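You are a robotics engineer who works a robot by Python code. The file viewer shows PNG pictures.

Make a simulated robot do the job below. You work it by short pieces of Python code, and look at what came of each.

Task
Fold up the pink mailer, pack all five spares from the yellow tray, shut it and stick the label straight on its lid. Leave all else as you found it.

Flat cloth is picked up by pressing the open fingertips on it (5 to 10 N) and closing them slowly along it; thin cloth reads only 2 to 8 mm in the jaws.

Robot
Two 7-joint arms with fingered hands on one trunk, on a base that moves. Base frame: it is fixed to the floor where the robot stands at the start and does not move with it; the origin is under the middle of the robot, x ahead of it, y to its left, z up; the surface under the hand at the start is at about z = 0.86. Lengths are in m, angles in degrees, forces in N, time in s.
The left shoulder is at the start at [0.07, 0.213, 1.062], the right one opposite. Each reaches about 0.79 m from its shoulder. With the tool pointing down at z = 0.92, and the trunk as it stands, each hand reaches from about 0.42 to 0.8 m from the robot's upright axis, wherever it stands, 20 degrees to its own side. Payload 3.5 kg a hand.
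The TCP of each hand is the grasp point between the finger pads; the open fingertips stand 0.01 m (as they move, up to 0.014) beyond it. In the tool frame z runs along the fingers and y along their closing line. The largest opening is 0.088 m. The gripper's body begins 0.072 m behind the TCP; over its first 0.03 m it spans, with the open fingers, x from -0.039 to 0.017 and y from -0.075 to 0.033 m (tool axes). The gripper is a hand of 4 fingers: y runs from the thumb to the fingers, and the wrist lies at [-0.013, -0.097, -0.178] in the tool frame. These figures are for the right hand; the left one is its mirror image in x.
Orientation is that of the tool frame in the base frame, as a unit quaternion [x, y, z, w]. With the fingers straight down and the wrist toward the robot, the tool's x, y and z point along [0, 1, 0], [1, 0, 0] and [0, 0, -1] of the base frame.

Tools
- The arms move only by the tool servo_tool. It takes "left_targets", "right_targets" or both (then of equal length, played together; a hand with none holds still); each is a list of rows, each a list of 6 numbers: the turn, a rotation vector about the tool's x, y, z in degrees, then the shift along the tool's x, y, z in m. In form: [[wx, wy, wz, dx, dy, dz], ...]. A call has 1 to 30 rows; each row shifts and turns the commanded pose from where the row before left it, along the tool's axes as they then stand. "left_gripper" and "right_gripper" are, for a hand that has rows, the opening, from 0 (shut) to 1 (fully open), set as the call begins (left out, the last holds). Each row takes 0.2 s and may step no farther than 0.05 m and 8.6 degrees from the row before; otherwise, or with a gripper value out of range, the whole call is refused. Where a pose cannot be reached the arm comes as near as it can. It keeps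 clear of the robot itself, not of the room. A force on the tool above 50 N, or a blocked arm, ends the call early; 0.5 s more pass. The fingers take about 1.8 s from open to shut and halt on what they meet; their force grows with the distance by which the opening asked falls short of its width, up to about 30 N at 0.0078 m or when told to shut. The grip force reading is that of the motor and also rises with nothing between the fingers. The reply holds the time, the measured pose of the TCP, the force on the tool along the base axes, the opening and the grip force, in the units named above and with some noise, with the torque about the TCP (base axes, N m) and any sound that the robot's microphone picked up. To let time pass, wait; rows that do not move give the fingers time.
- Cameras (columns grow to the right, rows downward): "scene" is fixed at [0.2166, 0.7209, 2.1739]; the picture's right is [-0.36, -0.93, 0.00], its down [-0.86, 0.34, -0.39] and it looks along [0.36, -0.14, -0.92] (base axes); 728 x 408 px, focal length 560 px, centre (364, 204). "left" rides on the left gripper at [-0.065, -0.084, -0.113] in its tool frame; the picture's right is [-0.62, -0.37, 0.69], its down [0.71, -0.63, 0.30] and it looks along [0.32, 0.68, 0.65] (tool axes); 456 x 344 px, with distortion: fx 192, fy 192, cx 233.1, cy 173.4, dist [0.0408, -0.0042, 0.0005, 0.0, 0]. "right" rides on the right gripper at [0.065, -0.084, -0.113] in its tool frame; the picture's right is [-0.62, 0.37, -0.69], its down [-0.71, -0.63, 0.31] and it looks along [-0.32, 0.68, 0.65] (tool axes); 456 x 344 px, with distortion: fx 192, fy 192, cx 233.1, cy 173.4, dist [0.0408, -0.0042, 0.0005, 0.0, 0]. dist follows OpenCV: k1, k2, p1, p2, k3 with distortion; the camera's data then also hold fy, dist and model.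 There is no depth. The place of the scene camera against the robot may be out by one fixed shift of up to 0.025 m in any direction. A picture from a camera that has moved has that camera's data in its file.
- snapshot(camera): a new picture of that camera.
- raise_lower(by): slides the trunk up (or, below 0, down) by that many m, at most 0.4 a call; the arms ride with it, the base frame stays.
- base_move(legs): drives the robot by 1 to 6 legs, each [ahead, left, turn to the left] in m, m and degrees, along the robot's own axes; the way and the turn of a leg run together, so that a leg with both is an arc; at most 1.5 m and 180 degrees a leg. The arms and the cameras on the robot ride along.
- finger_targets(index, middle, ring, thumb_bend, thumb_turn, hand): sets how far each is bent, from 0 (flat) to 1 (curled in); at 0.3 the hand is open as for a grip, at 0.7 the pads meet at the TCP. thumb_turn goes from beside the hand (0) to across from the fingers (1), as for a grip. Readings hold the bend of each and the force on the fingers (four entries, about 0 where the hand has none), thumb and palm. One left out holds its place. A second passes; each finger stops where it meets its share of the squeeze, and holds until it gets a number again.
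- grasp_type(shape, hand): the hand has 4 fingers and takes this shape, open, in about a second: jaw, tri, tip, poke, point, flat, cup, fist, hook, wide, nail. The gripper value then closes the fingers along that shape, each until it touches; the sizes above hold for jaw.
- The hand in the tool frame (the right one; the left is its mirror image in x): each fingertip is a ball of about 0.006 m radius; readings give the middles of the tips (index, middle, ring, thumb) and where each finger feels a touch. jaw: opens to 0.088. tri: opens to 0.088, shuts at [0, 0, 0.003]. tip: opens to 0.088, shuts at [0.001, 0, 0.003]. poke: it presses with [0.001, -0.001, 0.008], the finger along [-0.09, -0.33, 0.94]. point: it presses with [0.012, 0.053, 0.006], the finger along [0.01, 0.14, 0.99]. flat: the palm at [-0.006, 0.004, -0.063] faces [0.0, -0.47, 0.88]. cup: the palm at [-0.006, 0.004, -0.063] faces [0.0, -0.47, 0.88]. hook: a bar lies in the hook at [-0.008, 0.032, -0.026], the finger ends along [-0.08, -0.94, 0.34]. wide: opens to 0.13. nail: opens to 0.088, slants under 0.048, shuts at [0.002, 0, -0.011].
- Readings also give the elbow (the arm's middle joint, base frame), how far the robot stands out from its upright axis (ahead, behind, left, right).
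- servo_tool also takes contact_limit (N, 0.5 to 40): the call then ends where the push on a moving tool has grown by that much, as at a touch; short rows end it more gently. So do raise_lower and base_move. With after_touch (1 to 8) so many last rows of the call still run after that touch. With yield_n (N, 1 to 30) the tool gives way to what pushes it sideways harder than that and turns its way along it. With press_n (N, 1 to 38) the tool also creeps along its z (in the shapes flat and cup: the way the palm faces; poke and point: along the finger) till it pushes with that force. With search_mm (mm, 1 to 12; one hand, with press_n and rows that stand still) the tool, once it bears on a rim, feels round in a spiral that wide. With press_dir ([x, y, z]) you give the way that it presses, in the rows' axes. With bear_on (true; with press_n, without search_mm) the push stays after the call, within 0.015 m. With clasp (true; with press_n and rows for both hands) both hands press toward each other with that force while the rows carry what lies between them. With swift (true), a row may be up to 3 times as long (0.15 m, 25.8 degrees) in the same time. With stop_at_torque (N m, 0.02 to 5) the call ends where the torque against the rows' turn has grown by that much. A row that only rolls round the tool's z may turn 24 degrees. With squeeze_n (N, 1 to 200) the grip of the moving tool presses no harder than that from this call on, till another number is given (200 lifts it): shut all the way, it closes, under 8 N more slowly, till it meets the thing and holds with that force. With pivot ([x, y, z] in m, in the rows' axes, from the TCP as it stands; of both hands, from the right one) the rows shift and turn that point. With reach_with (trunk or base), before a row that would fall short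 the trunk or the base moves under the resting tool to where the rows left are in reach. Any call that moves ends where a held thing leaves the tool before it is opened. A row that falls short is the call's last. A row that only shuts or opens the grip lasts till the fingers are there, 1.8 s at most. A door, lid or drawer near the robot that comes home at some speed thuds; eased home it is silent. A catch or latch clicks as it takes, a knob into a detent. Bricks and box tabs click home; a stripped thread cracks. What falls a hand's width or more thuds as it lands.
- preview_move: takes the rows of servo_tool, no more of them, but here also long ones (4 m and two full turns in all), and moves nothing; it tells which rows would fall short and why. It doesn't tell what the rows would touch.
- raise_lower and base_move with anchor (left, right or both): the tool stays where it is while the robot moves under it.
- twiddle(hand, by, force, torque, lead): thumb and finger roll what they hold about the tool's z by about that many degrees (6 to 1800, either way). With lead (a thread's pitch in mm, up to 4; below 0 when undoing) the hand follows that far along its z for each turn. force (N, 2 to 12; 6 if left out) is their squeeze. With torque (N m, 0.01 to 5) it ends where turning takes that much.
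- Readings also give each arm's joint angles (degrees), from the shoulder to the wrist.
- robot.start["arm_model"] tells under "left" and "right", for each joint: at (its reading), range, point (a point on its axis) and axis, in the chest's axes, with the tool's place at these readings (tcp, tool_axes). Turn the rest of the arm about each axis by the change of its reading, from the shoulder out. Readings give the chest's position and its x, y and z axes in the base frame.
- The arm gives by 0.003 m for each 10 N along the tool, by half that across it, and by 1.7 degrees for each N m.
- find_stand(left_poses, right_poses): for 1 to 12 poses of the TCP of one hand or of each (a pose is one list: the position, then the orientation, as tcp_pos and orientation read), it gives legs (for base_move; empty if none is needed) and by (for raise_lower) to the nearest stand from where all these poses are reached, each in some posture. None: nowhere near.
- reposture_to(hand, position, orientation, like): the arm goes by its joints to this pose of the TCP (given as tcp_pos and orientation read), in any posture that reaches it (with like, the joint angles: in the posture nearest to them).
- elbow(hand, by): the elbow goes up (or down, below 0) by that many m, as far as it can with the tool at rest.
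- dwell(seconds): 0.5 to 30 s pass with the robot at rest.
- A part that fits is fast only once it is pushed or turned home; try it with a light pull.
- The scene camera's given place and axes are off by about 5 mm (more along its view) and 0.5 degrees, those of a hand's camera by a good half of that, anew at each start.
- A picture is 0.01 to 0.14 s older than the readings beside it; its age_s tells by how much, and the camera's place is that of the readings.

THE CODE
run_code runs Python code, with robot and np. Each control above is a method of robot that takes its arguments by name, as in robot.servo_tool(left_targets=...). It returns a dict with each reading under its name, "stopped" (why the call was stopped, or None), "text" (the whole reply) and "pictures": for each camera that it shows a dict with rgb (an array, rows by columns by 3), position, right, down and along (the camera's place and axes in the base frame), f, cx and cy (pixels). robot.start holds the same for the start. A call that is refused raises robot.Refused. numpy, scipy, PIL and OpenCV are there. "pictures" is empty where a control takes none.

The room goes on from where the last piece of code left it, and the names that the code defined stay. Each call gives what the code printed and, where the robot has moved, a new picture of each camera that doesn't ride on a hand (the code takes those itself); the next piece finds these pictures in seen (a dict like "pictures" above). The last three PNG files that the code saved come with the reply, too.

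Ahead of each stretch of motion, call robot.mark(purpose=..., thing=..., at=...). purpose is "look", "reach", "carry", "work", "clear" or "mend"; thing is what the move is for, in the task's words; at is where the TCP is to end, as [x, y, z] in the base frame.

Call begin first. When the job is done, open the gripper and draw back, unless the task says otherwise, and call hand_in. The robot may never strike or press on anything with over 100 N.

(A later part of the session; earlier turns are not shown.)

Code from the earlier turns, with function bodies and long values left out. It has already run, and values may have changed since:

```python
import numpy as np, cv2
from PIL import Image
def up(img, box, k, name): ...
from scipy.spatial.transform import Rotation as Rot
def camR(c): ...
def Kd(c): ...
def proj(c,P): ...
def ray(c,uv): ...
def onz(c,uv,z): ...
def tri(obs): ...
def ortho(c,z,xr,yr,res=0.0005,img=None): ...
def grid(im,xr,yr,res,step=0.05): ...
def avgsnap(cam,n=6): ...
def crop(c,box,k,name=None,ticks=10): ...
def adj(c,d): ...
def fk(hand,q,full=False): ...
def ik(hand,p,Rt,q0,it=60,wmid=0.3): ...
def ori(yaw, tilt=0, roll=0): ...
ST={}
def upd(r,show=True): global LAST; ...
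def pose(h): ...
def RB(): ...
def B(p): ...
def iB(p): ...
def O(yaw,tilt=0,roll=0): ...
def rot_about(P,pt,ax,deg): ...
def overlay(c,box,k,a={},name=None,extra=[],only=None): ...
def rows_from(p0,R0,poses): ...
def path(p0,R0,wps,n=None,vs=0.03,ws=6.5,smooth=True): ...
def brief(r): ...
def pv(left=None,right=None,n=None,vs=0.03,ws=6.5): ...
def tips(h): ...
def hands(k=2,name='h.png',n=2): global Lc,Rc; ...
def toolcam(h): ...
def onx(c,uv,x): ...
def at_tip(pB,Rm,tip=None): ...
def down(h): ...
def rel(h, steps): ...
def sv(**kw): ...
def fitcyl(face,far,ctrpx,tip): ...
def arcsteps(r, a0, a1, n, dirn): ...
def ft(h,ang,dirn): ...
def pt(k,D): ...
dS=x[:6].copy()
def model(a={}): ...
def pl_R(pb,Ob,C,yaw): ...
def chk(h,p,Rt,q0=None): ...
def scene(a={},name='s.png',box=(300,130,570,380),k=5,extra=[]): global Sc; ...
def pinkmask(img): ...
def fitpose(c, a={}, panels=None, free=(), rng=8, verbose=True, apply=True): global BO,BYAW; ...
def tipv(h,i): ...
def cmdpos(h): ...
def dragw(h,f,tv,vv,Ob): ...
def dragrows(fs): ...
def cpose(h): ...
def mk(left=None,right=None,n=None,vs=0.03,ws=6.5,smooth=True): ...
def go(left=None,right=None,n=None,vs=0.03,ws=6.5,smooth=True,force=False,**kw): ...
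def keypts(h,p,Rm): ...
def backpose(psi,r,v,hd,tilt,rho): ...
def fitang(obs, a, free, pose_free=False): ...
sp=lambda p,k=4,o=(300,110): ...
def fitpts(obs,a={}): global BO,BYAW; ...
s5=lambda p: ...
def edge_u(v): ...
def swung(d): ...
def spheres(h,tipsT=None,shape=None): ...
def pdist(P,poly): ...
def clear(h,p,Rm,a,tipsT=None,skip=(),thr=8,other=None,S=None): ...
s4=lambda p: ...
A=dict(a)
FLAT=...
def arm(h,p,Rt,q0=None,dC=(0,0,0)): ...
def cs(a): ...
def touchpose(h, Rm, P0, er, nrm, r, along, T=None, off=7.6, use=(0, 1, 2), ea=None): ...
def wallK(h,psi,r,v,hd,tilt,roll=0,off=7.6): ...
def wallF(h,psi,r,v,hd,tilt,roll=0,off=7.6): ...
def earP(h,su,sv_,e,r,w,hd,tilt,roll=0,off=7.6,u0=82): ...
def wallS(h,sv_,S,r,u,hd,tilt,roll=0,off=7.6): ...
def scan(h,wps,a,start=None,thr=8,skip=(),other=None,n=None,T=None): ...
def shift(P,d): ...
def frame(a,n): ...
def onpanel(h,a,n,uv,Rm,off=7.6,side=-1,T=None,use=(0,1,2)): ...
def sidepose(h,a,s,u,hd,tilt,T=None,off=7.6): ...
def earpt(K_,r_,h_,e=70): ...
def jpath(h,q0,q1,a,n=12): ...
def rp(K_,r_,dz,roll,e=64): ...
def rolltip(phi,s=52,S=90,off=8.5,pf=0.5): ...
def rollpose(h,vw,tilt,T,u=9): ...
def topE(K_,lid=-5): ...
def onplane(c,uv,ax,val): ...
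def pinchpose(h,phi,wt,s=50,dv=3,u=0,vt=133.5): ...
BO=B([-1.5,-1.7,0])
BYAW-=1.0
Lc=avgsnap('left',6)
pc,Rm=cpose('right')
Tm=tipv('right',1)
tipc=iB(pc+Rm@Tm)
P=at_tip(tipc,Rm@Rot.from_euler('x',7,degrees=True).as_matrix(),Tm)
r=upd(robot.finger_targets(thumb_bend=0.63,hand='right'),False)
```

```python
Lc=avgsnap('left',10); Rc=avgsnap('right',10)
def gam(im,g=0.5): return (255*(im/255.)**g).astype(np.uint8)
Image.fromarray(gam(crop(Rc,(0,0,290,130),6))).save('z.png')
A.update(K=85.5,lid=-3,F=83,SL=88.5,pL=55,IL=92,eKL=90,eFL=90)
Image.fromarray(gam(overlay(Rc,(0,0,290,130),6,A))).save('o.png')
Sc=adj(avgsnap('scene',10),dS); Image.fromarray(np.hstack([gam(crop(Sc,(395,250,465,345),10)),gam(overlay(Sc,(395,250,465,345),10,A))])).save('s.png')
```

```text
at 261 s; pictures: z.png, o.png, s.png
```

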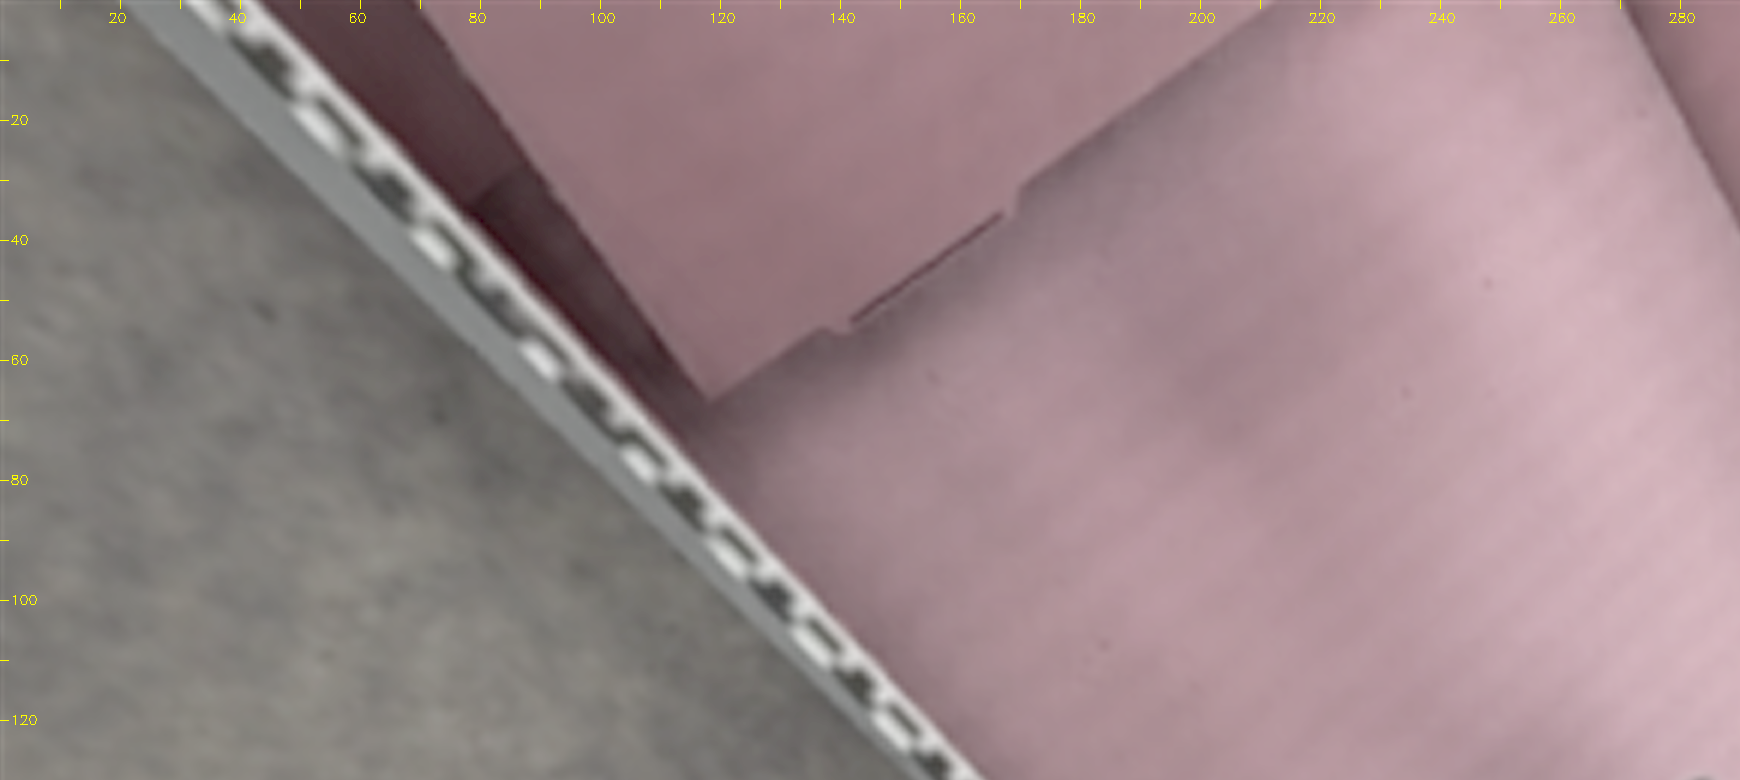

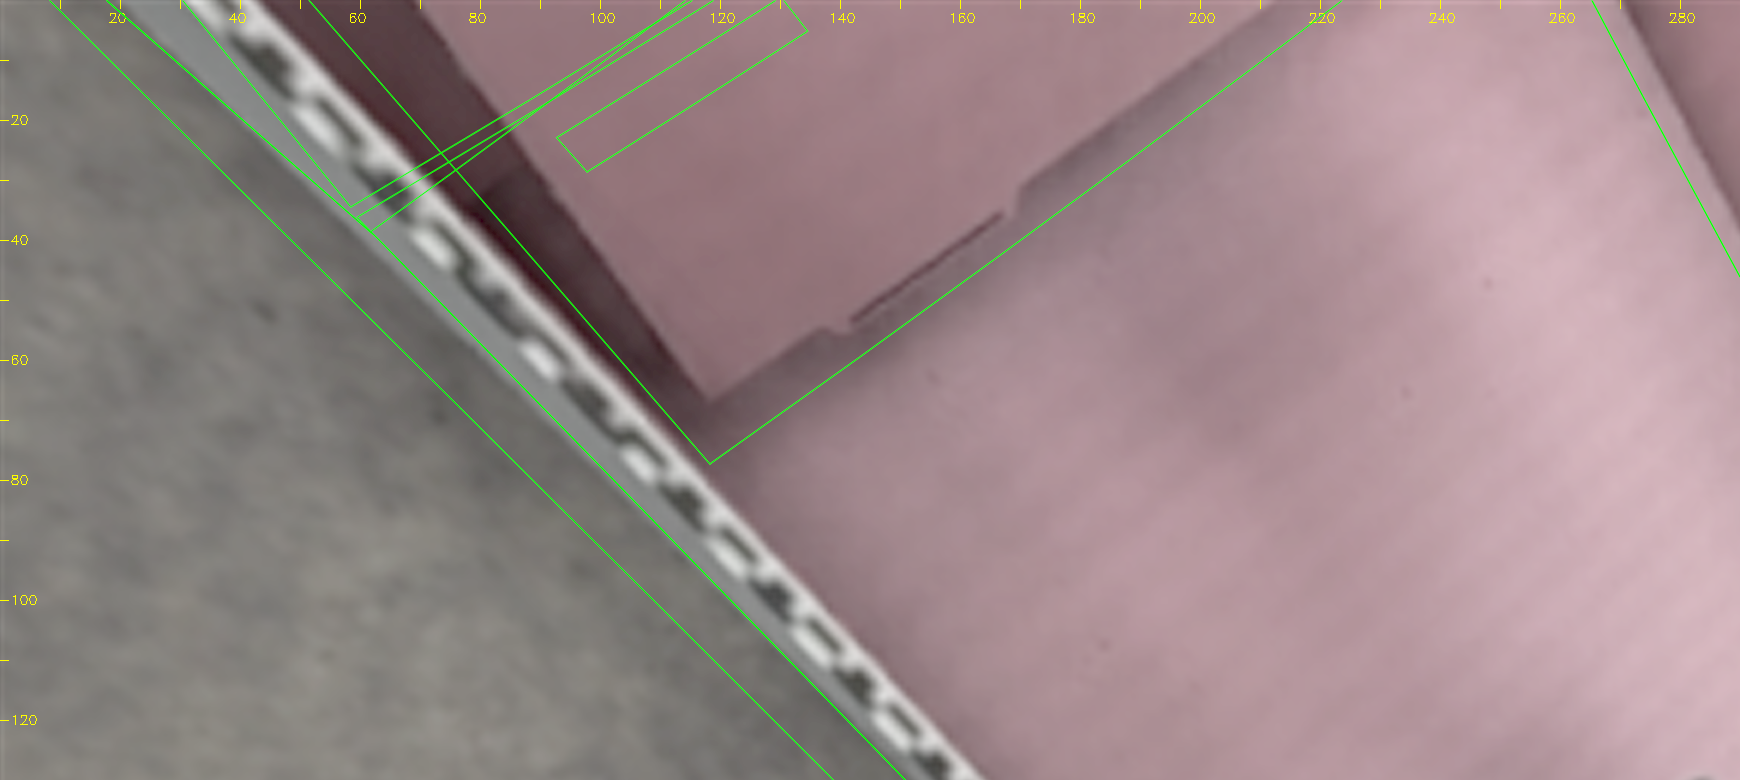

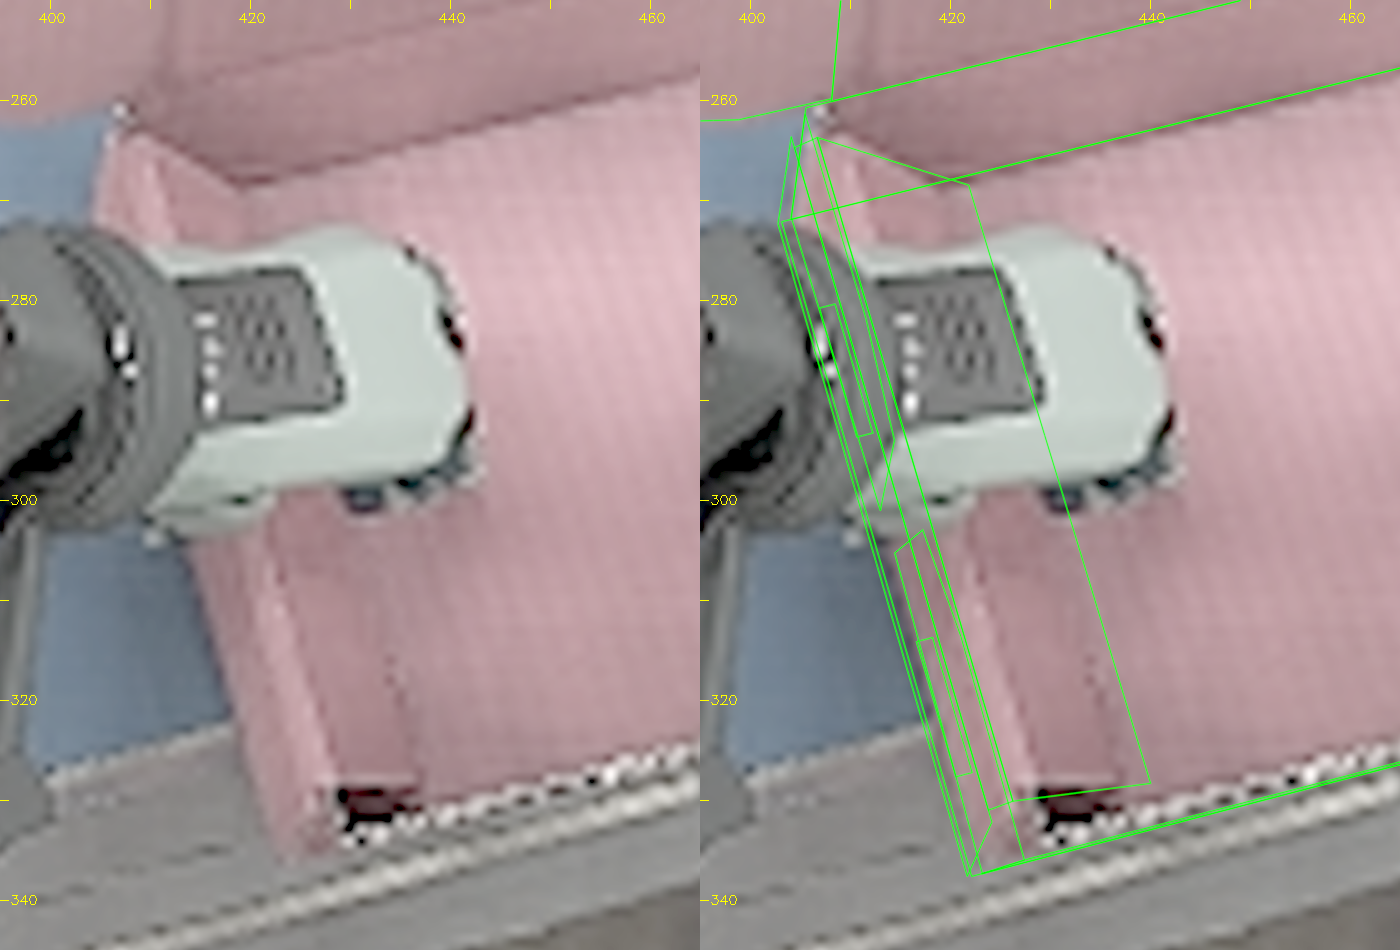

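```python
print('ear/F bottom corner by R',onplane(Rc,(78,34),2,1.5).round(1))
print('S bottom front by scene',onplane(Sc,(423.5,336.5),2,0).round(1),'S bottom rear',onplane(Sc,(404.5,271),2,0).round(1))
for w_ in (0,5,10,15,20): print(w_,'R',onplane(Rc,(118,66.5),2,w_).round(1),'scene',onplane(Sc,(437,329),2,w_).round(1),'tab ends',onplane(Rc,(137,54.5),2,w_).round(1),onplane(Rc,(170,31),2,w_).round(1))
for uv in [(271,0),(290,34)]: print('K foot',onplane(Rc,uv,2,0).round(1))
Image.fromarray(crop(Rc,(0,0,456,344),3,ticks=20)).save('z.png')
```

```text
ear/F bottom corner by R [-71.5 120.3   1.5]
S bottom front by scene [-79.9 121.1   0. ] S bottom rear [ 83.3 120.9   0. ]
0 R [-66.   93.6   0. ] scene [-71.1  85.3   0. ] tab ends [-48.7  92.9   0. ] [-15.   92.9   0. ]
5 R [-66.8  91.8   5. ] scene [-71.8  86.2   5. ] tab ends [-50.   91.2   5. ] [-17.2  91.1   5. ]
10 R [-67.6  90.   10. ] scene [-72.5  87.   10. ] tab ends [-51.3  89.4  10. ] [-19.4  89.4  10. ]
15 R [-68.4  88.3  15. ] scene [-73.2  87.9  15. ] tab ends [-52.5  87.7  15. ] [-21.7  87.6  15. ]
20 R [-69.1  86.5  20. ] scene [-73.8  88.7  20. ] tab ends [-53.8  85.9  20. ] [-23.9  85.9  20. ]
K foot [87.4 65.5  0. ]
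K foot [88.6 31.3  0. ]
at 261 s; pictures: z.png
```

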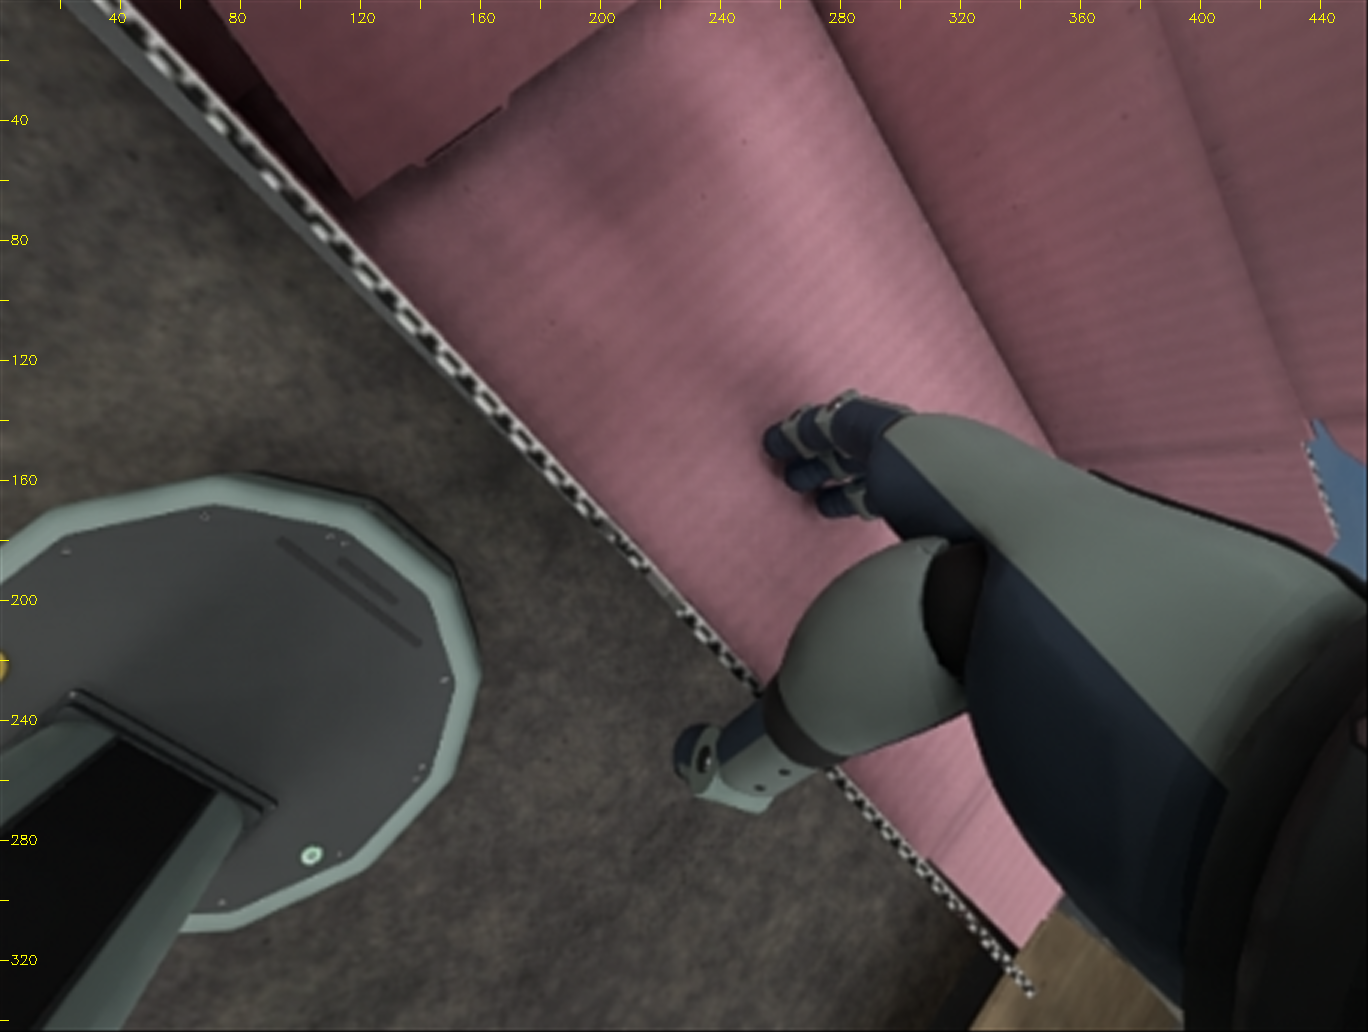

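```python
def pivotR(deg,n=4,h='right',**kw):
    pc,Rm=cpose(h); Tm=tipv(h,1); tipc=iB(pc+Rm@Tm)
    P=at_tip(tipc,Rm@Rot.from_euler('x',deg,degrees=True).as_matrix(),Tm)
    robot.mark(purpose='work',thing='pink mailer front wall',at=P[0].tolist())
    go(**{h:[P]},n=n,**kw)
pivotR(8)
print(tips('right').round(1),ST['right_touch'],ST['right_fingertips'][3]); print(tips('left').round(1),ST['left_bend'])
hands()
Image.fromarray(np.hstack([crop(Lc,(120,240,220,340),8),crop(Lc,(290,90,390,190),8)])).save('z.png')
```

```text
t 262.2 stopped: None
  left B [-1.1 94.1 55.1] F(box) [ 1.4 -4.   2.8] w 0.0261 g 8.2 ff [0.0, 9.8, 0.0, 0.0, 5.8, 0.0] q [ 110.   28.   29.   95.   -7.  -29. -101.]
  right B [-77.8 -34.7  44.4] F(box) [-2.4 -0.2 16.1] w 0.0769 g 7.9 ff [0.1, 15.4, 0.0, 0.0, 1.1, 0.0] q [119.  -6.  31. 100.  25. -24.  14.]
  > right joints allow a turn about the tool's z of: [40.0, -110.0]
[[-16.3 -28.7   6.7]
 [-17.7 -44.1   6.3]
 [-15.  -58.    7.7]
 [-89.1 -55.7  55.8]] [None, [-0.0082, 0.0741, -0.0048], None, [-0.0151, -0.0172, -0.0234]] [-0.021, -0.0161, -0.001]
[[ -7.3  87.6  55.5]
 [  6.  100.2  61.8]
 [ 23.1  81.8  56.1]
 [ -0.7 127.2  48.2]] [0.71, 0.77, 0.64, 0.52, 1.0]
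at 262 s; pictures: scene, h.png, z.png
```

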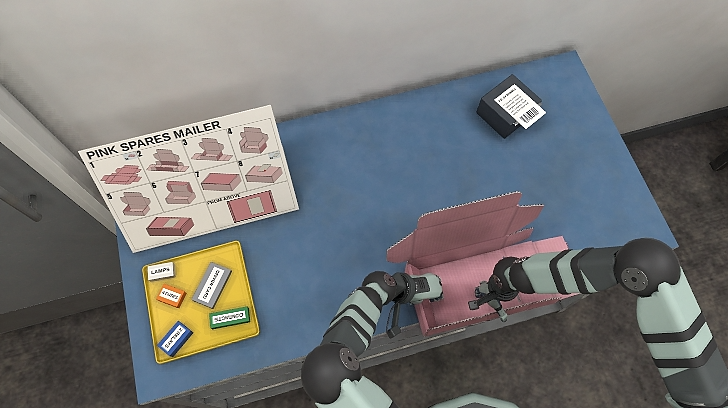

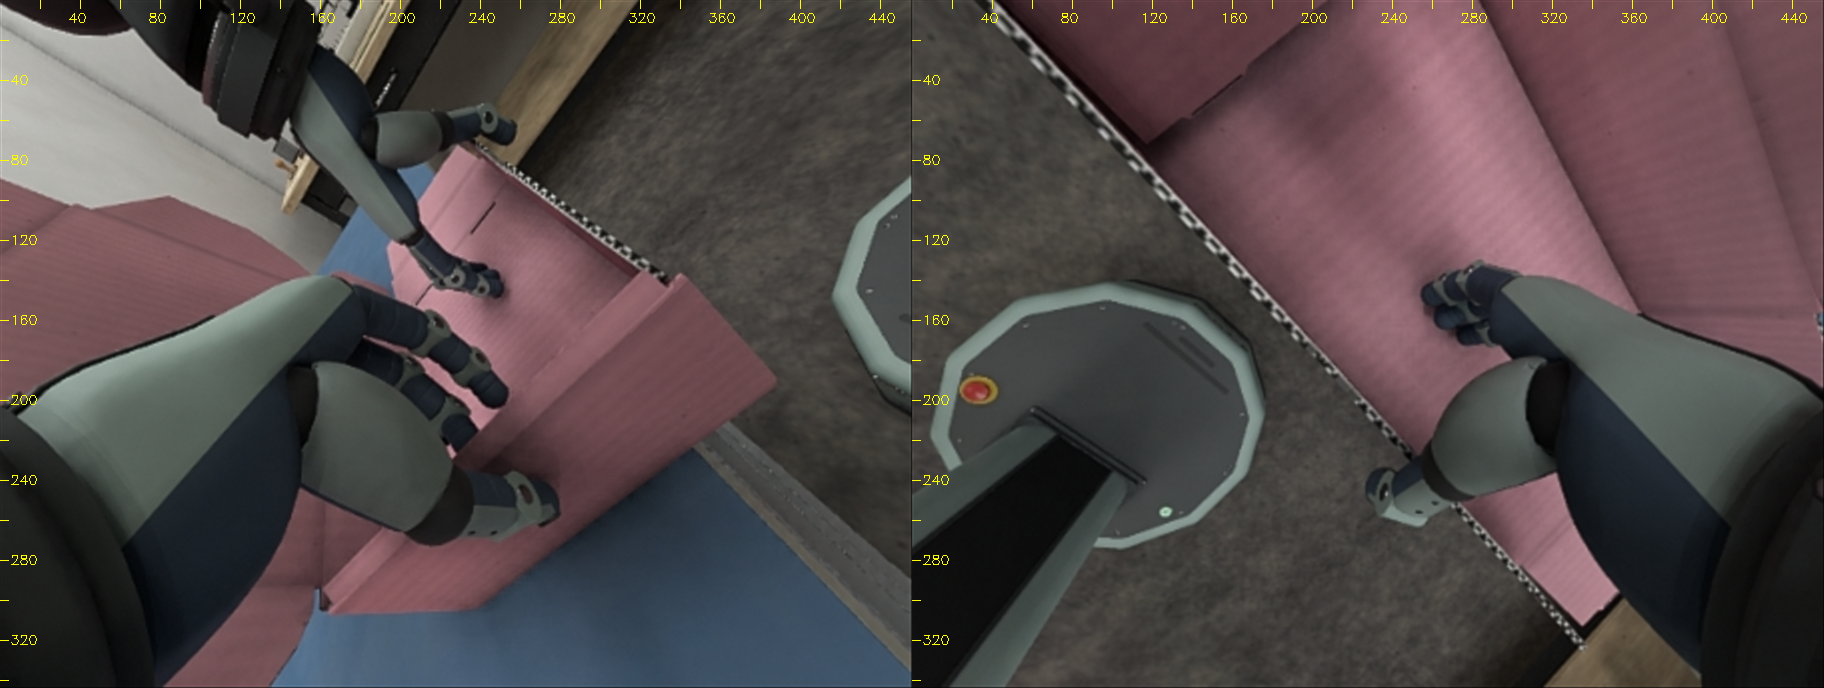

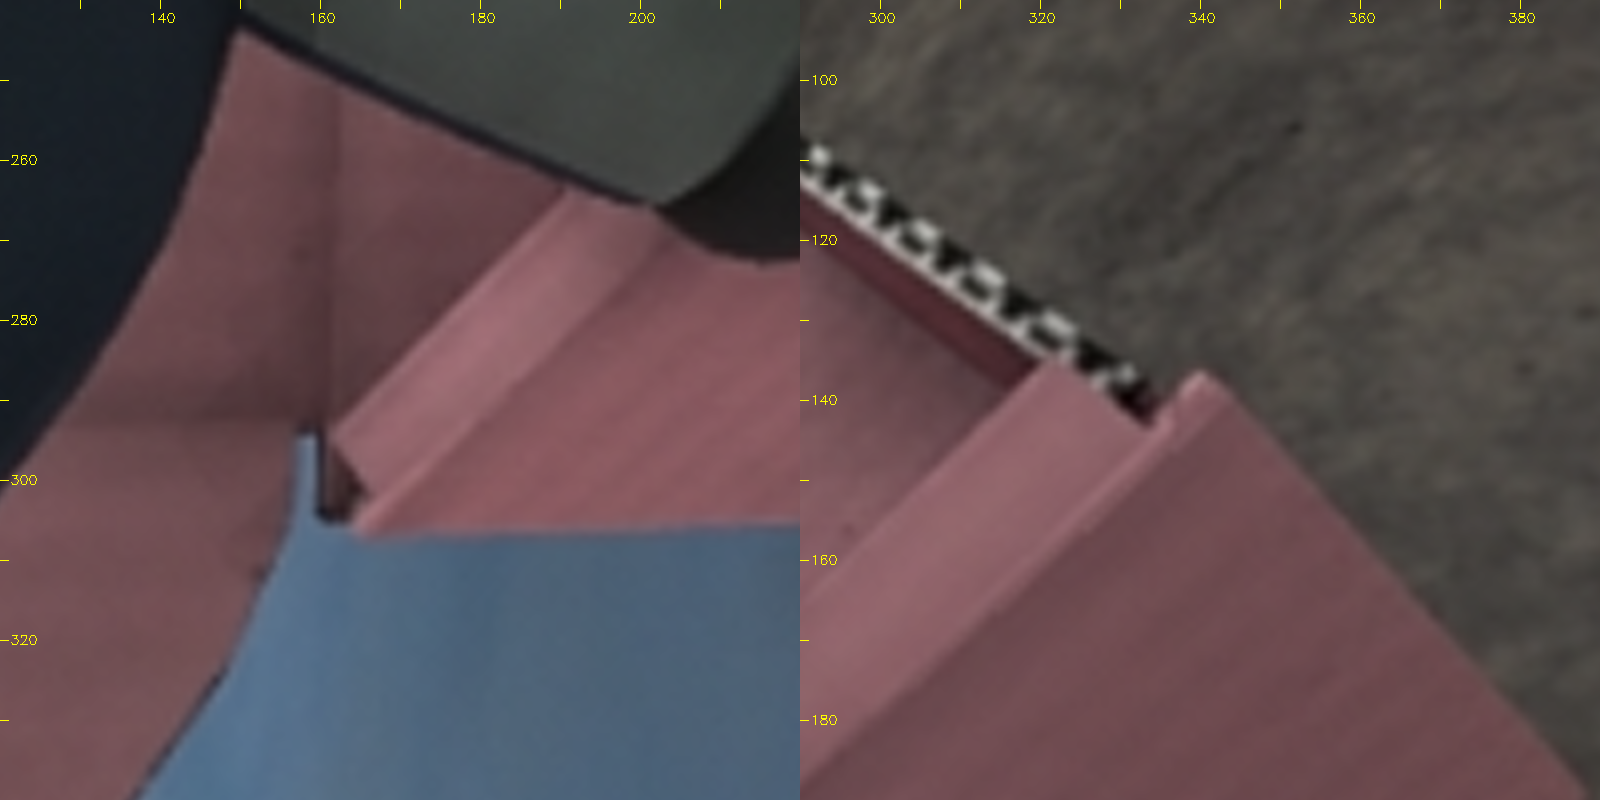

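```python
P=(B([-1,112,45]),O(-90+1,3))
print(np.round(pose('left')[1]-O(-89,7),2))
robot.mark(purpose='work',thing='pink mailer left inner wall',at=P[0].tolist())
go(left=[P],n=4,smooth=False,left_gripper=0.0)
print(tips('left').round(1),ST['left_bend'],ST['left_touch'],ST['left_shape'])
hands()
Image.fromarray(np.hstack([crop(Lc,(120,240,220,340),8),crop(Lc,(270,60,370,160),8)])).save('z.png')
```

```text
[[-0. -0.  0.]
 [-0.  0. -0.]
 [ 0.  0.  0.]]
t 263.5 stopped: None
  left B [ -1.4 111.2  46.4] F(box) [ 1.6 -2.3  1.9] w 0.0101 g 30.0 ff [15.2, 8.0, 5.0, 0.0, 25.5, 0.0] q [ 111.   27.   27.   95.   -5.  -28. -101.]
  right B [-77.9 -34.4  44.5] F(box) [-1.9 -1.5 16.6] w 0.0766 g 8.5 ff [0.0, 16.1, 0.1, 0.0, 1.2, 0.0] q [119.  -6.  31. 100.  25. -24.  14.]
  > left joints allow a turn about the tool's z of: [120.0, -120.0]
[[ -6.6 104.7  43.5]
 [  6.9 104.2  43.1]
 [ 21.7 103.9  46.6]
 [ -1.3 127.3  43.1]] [0.7, 0.7, 0.69, 0.6, 1.0] [[-0.0045, 0.0025, 0.0034], [0.0076, 0.0042, 0.003], [0.0234, 0.0038, 0.0012], [-0.0005, -0.0119, 0.0016]] wide
at 263 s; pictures: scene, h.png, z.png
```

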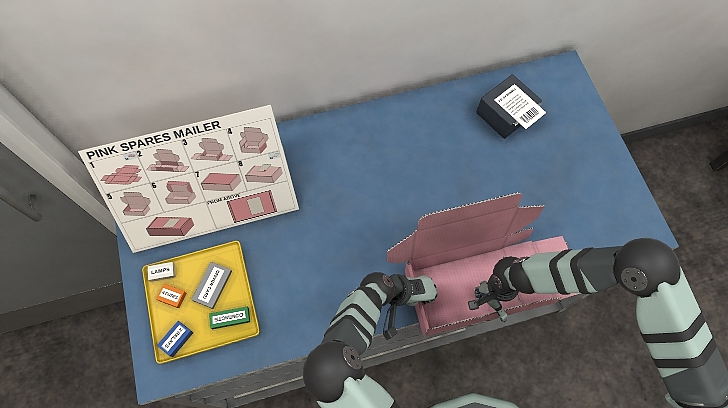

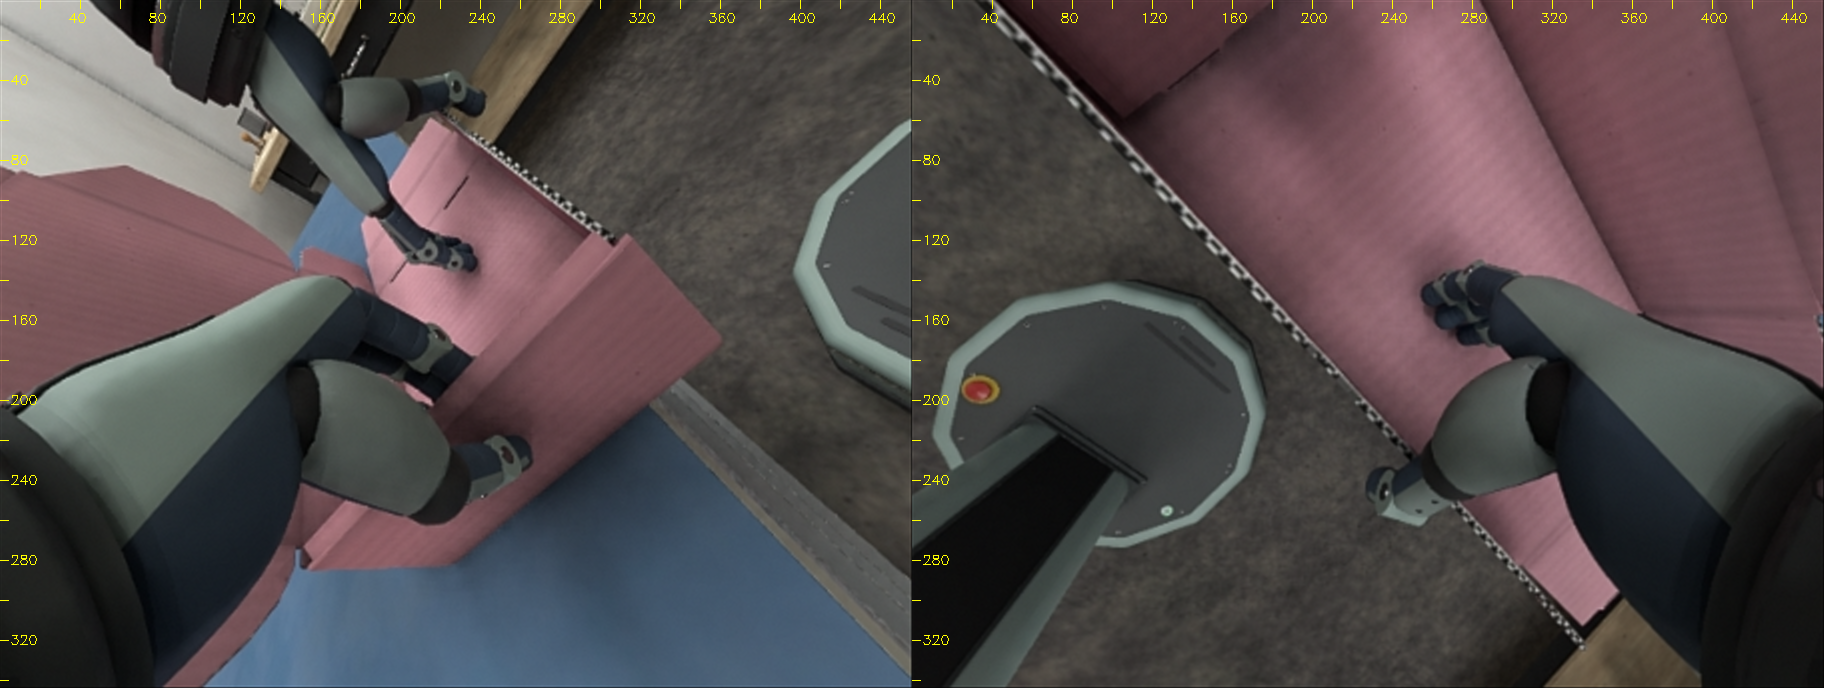

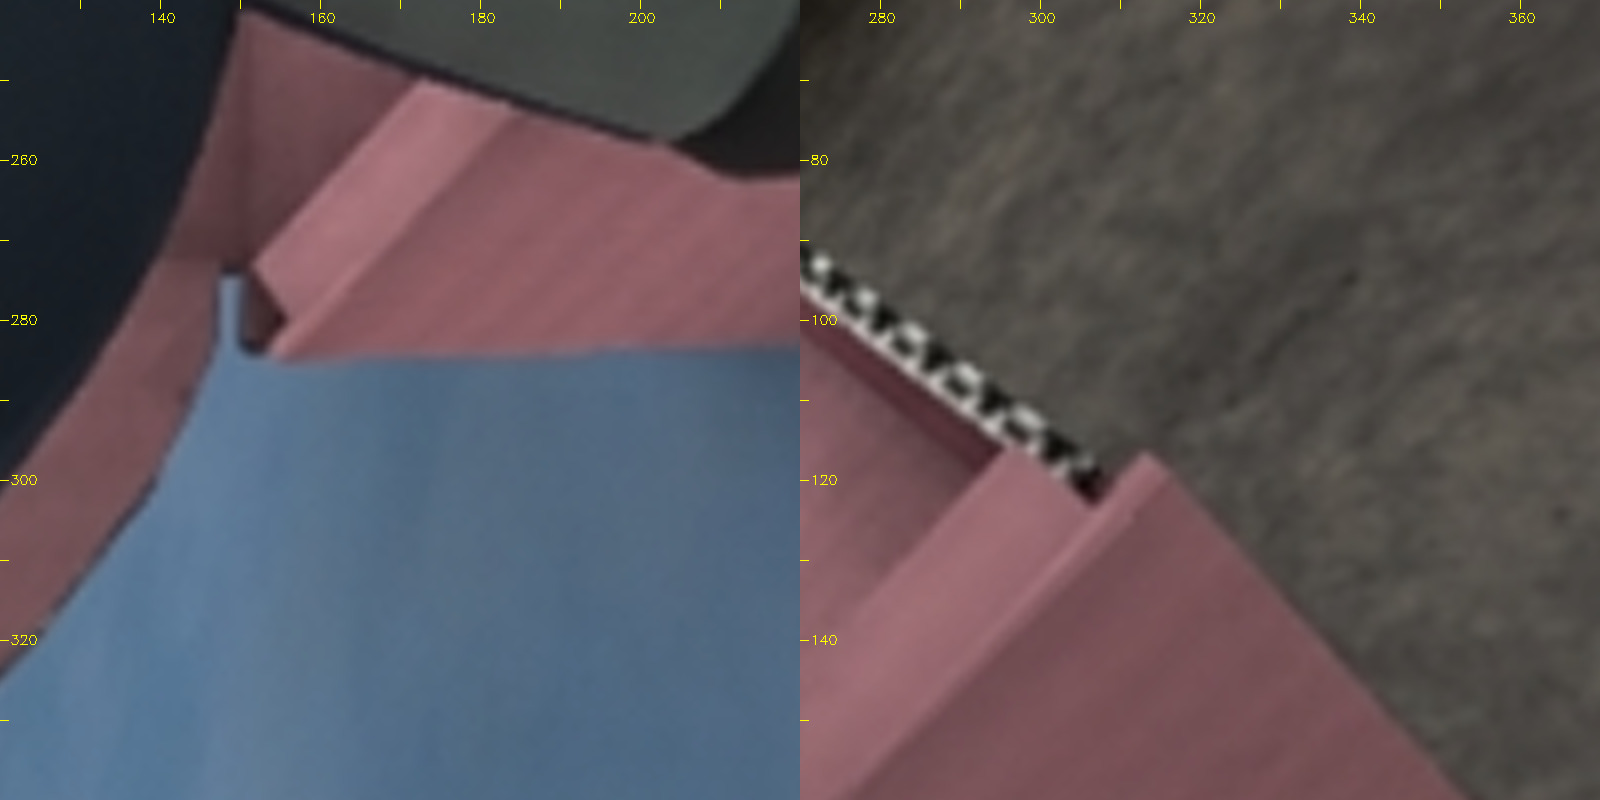

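```python
Lc=avgsnap('left',8)
for uv,w_ in (((313,117),76.5),((360,171),0),((154,285),76.5),((226,283),0),((307,121),73)): print(uv,onplane(Lc,uv,2,w_).round(1))
print('R mid tip in L cam',proj(Lc,B(tips('right')[0]))[0].round(1),proj(Lc,B(tips('right')[3]))[0].round(1),'L thumb',proj(Lc,B(tips('left')[3]))[0].round(1))
Image.fromarray(crop(Lc,(140,20,380,300),4)).save('z.png')
Sc=adj(avgsnap('scene',6),dS)
bo,by=BO.copy(),BYAW
a=fitpose(Sc,dict(A,K=85,lid=-3,F=91,T=8),panels=['SR','pR','IR','eKR','dR','T','dL','SL'],free=('K','lid','T','eKR','dR','dL'),apply=True)
print(a, ((BO-bo)@RB()*1000).round(1),BYAW-by)
overlay(Sc,(370,170,590,350),6,a,name='s.png')
BOs,BYs=BO.copy(),BYAW; BO,BYAW=bo,by
```

```text
(313, 117) [-80.3 123.9  76.5]
(360, 171) [-79.4 123.6   0. ]
(154, 285) [ 80.8 124.9  76.5]
(226, 283) [ 81.9 124.1   0. ]
(307, 121) [-77.7 119.5  73. ]
R mid tip in L cam [234.  133.9] [235.6  56.7] L thumb [253.8 229.1]
fit [ 0.5 -5.3 -0.2 85.3 -1.   1.1 -7.  -0.2 15.7] n 105 med 0.14
BO [0.4127 0.3674 0.863 ] yaw -7.61
{'K': np.float64(85.32166172740445), 'lid': np.float64(-0.9563891214790508), 'eKR': np.float64(-7.032594878614021), 'eKL': 90, 'dL': np.float64(15.69345691361503), 'dR': np.float64(-0.23971507780686793), 'F': 91, 'eFL': 90, 'SL': 88.5, 'pL': 55, 'IL': 92, 'T': np.float64(1.146618926736717)} [ 1.2 -5.2  0. ] -0.19411387246569234
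at 263 s; pictures: z.png, s.png
```

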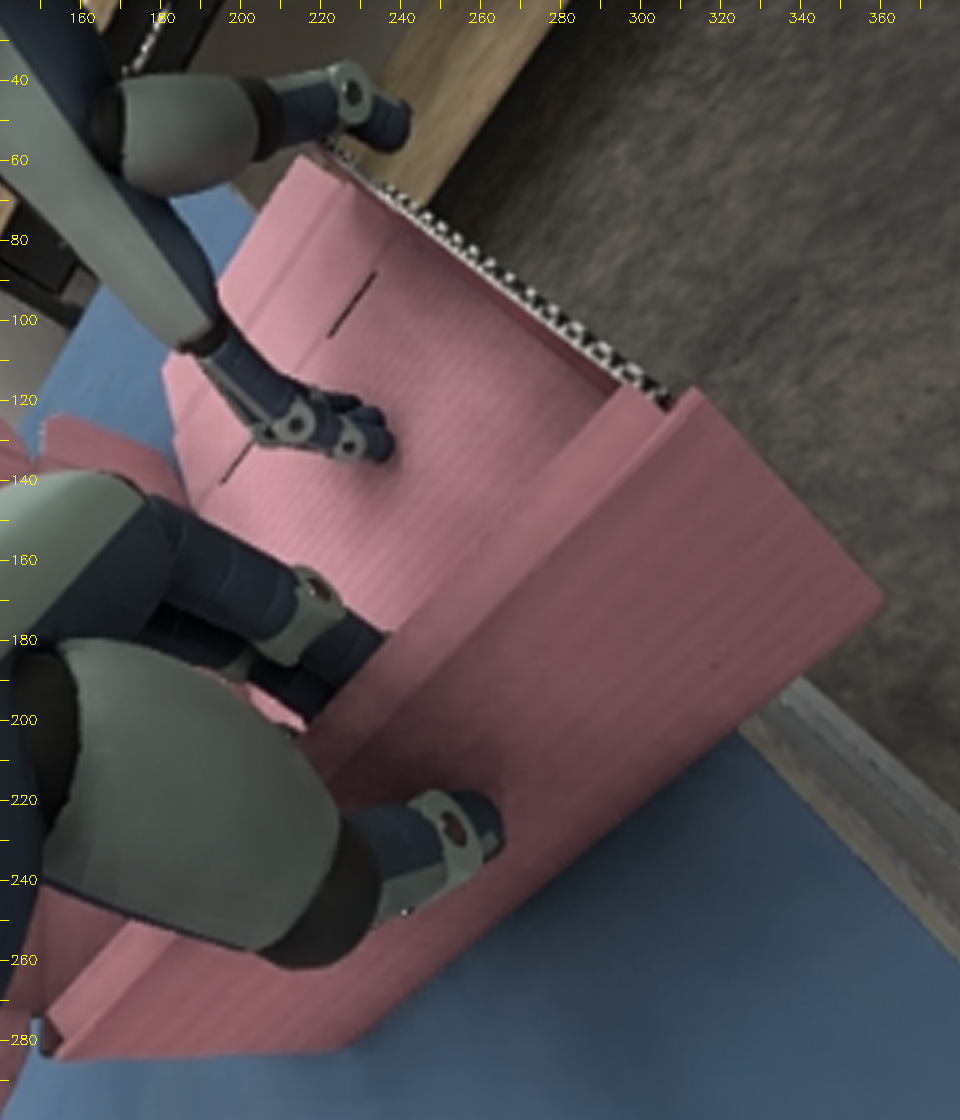

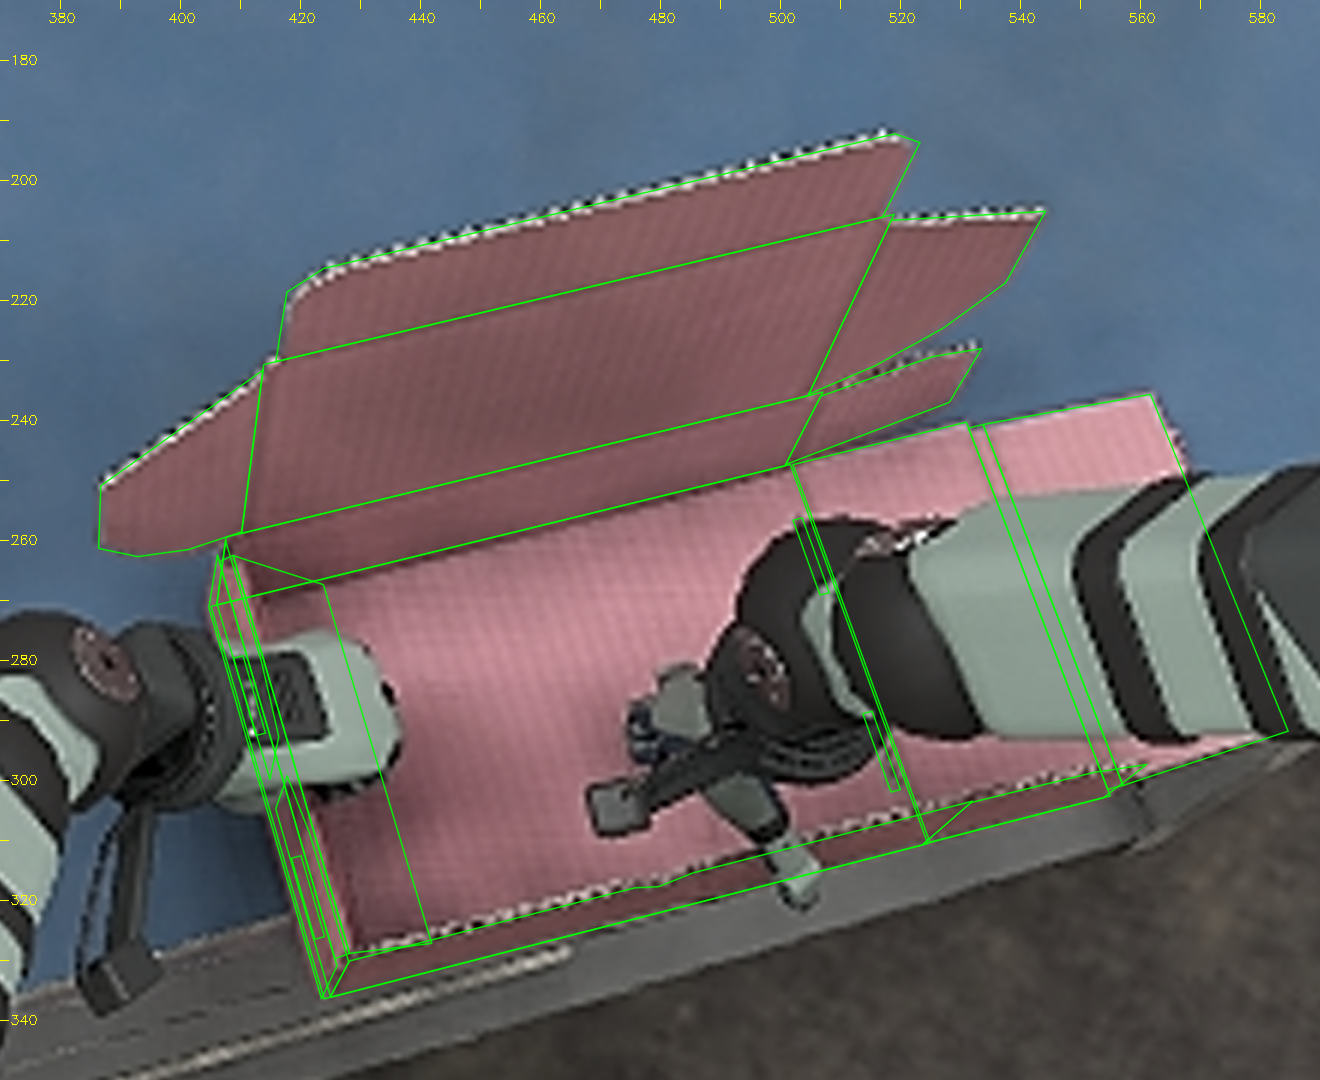

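```python
BO=B([1.0,-4.3,0]); BYAW-=0.2; A.update(K=85.3,lid=-1,T=1,dL=15,dR=0,eKR=-7,F=91.5,SL=89.5,pL=55,IL=90)
robot.mark(purpose='mend',thing='pink mailer left inner wall',at=pose('left')[0].tolist())
r=upd(robot.finger_targets(index=0.0,middle=0.55,ring=0.55,hand='left'),False); brief(r)
print(tips('left').round(1),ST['left_bend'],ST['left_fingertips'],ST['left_touch'])
hands()
```

```text
t 265.4 stopped: None
  left B [ -2.8 115.4  44.9] F(box) [-0.3 -0.5  1.9] w 0.047 g 2.0 ff [0.1, 0.1, 2.0, 0.1, 1.2, 0.0] q [ 110.   27.   26.   95.   -5.  -28. -101.]
  right B [-78.7 -30.3  44.5] F(box) [-1.8 -0.6 15.9] w 0.0766 g 9.0 ff [0.0, 15.9, 0.0, 0.0, 1.3, 0.1] q [119.  -6.  31. 100.  25. -24.  14.]
[[ -8.2  69.9  43.6]
 [  3.6  92.5  44.8]
 [ 21.6  95.6  44.8]
 [ -2.3 131.7  42.3]] [0.34, 0.55, 0.57, 0.6, 1.0] [[-0.0067, 0.0452, 0.0037], [0.0057, 0.023, 0.0013], [0.0238, 0.0204, 0.0012], [0.0009, -0.0164, 0.0017]] [None, None, [0.0233, 0.0162, 0.0034], [-0.0005, -0.0123, 0.0018]]
at 265 s; pictures: scene, h.png
```

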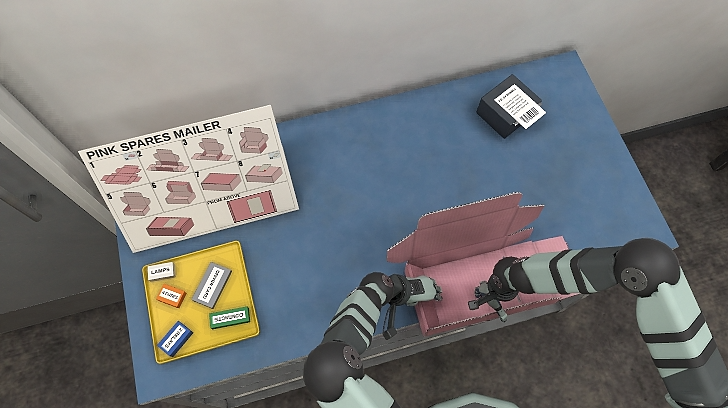

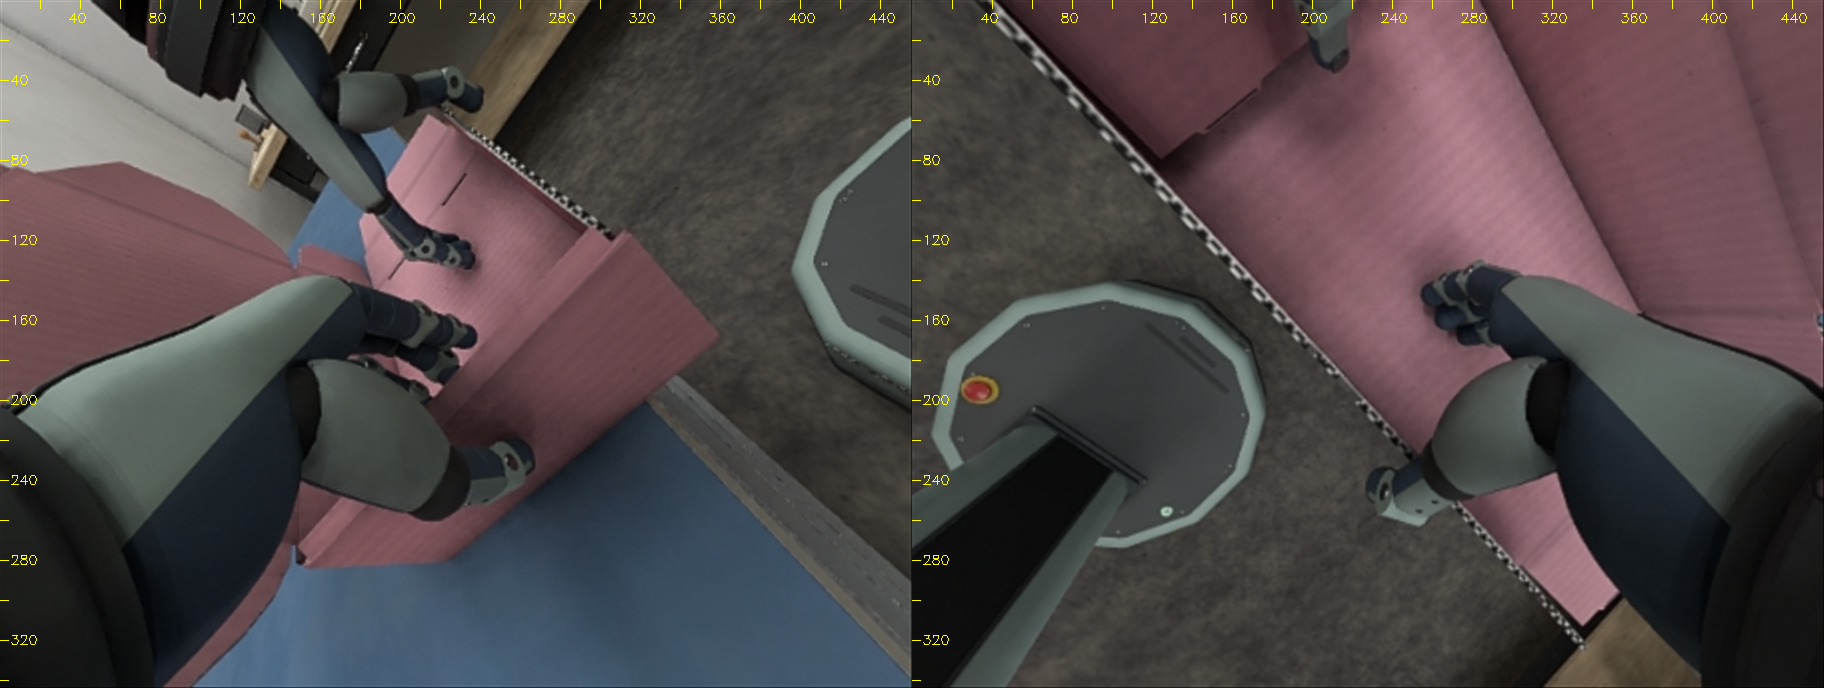

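```python
TL=tipv('left',3)
TF=np.array(ST['left_fingertips']); TF[0]=FLAT['left'][0]
WL=[at_tip([-30,131.5,47],O(-95,15),TL),at_tip([-65.5,131.5,47],O(-102,14),TL),at_tip([-65.5,131.5,45],O(-102,-3),TL)]
for P in WL: print(iB(P[0]+TF@P[1].T).round(0).tolist(),clear('left',*P,A,tipsT=TF,thr=6,other=('right',*pose('right'))))
pv(left=WL)
robot.mark(purpose='mend',thing='pink mailer front wall',at=WL[-1][0].tolist())
go(left=WL[:1],n=5,smooth=False)
print(tips('left').round(1),ST['left_bend'])
```

```text
[[-49.0, 44.0, 94.0], [-29.0, 93.0, 58.0], [-10.0, 94.0, 57.0], [-30.0, 132.0, 47.0]] {'eFL:th': 2, 'SL:th': -2, 'IL:f1': 3, 'IL:f2': 2}
[[-95.0, 46.0, 93.0], [-69.0, 93.0, 57.0], [-50.0, 92.0, 56.0], [-65.0, 132.0, 47.0]] {'F:f1': 2, 'eFL:th': 2, 'SL:th': -2, 'IL:f1': 2, 'IL:f2': 3}
[[-97.0, 37.0, 62.0], [-69.0, 92.0, 43.0], [-51.0, 91.0, 44.0], [-65.0, 132.0, 45.0]] {'F:f0': 5, 'F:f1': 1, 'eFL:th': 2, 'SL:th': -2, 'pL:th': 5, 'IL:f1': -5, 'IL:f2': -3}
rows 7
every row is in reach
left fingertips at the last pose, as now bent (base frame): [[0.338, 0.452, 0.903], [0.357, 0.468, 0.906], [0.374, 0.465, 0.907], [0.365, 0.508, 0.908]]
t 266.8 stopped: None
  left B [-29.4 116.8  53.2] F(box) [1.6 0.1 0.7] w 0.0573 g 1.4 ff [0.0, 1.4, 0.0, 0.1, 2.0, 0.0] q [ 107.   35.   28.   96.  -12.  -36. -109.]
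  right B [-79.  -31.   44.5] F(box) [-3.5 -1.8 17.2] w 0.0767 g 9.0 ff [0.1, 16.1, 0.0, 0.1, 1.5, 0.0] q [119.  -6.  32. 100.  25. -24.  14.]
  > left joints allow a turn about the tool's z of: [110.0, -320.0]
[[-41.2  65.7  65.7]
 [-24.3  94.3  55.7]
 [ -8.   92.6  58.6]
 [-26.8 133.8  46.6]] [0.26, 0.55, 0.55, 0.6, 1.0]
at 267 s; pictures: scene
```

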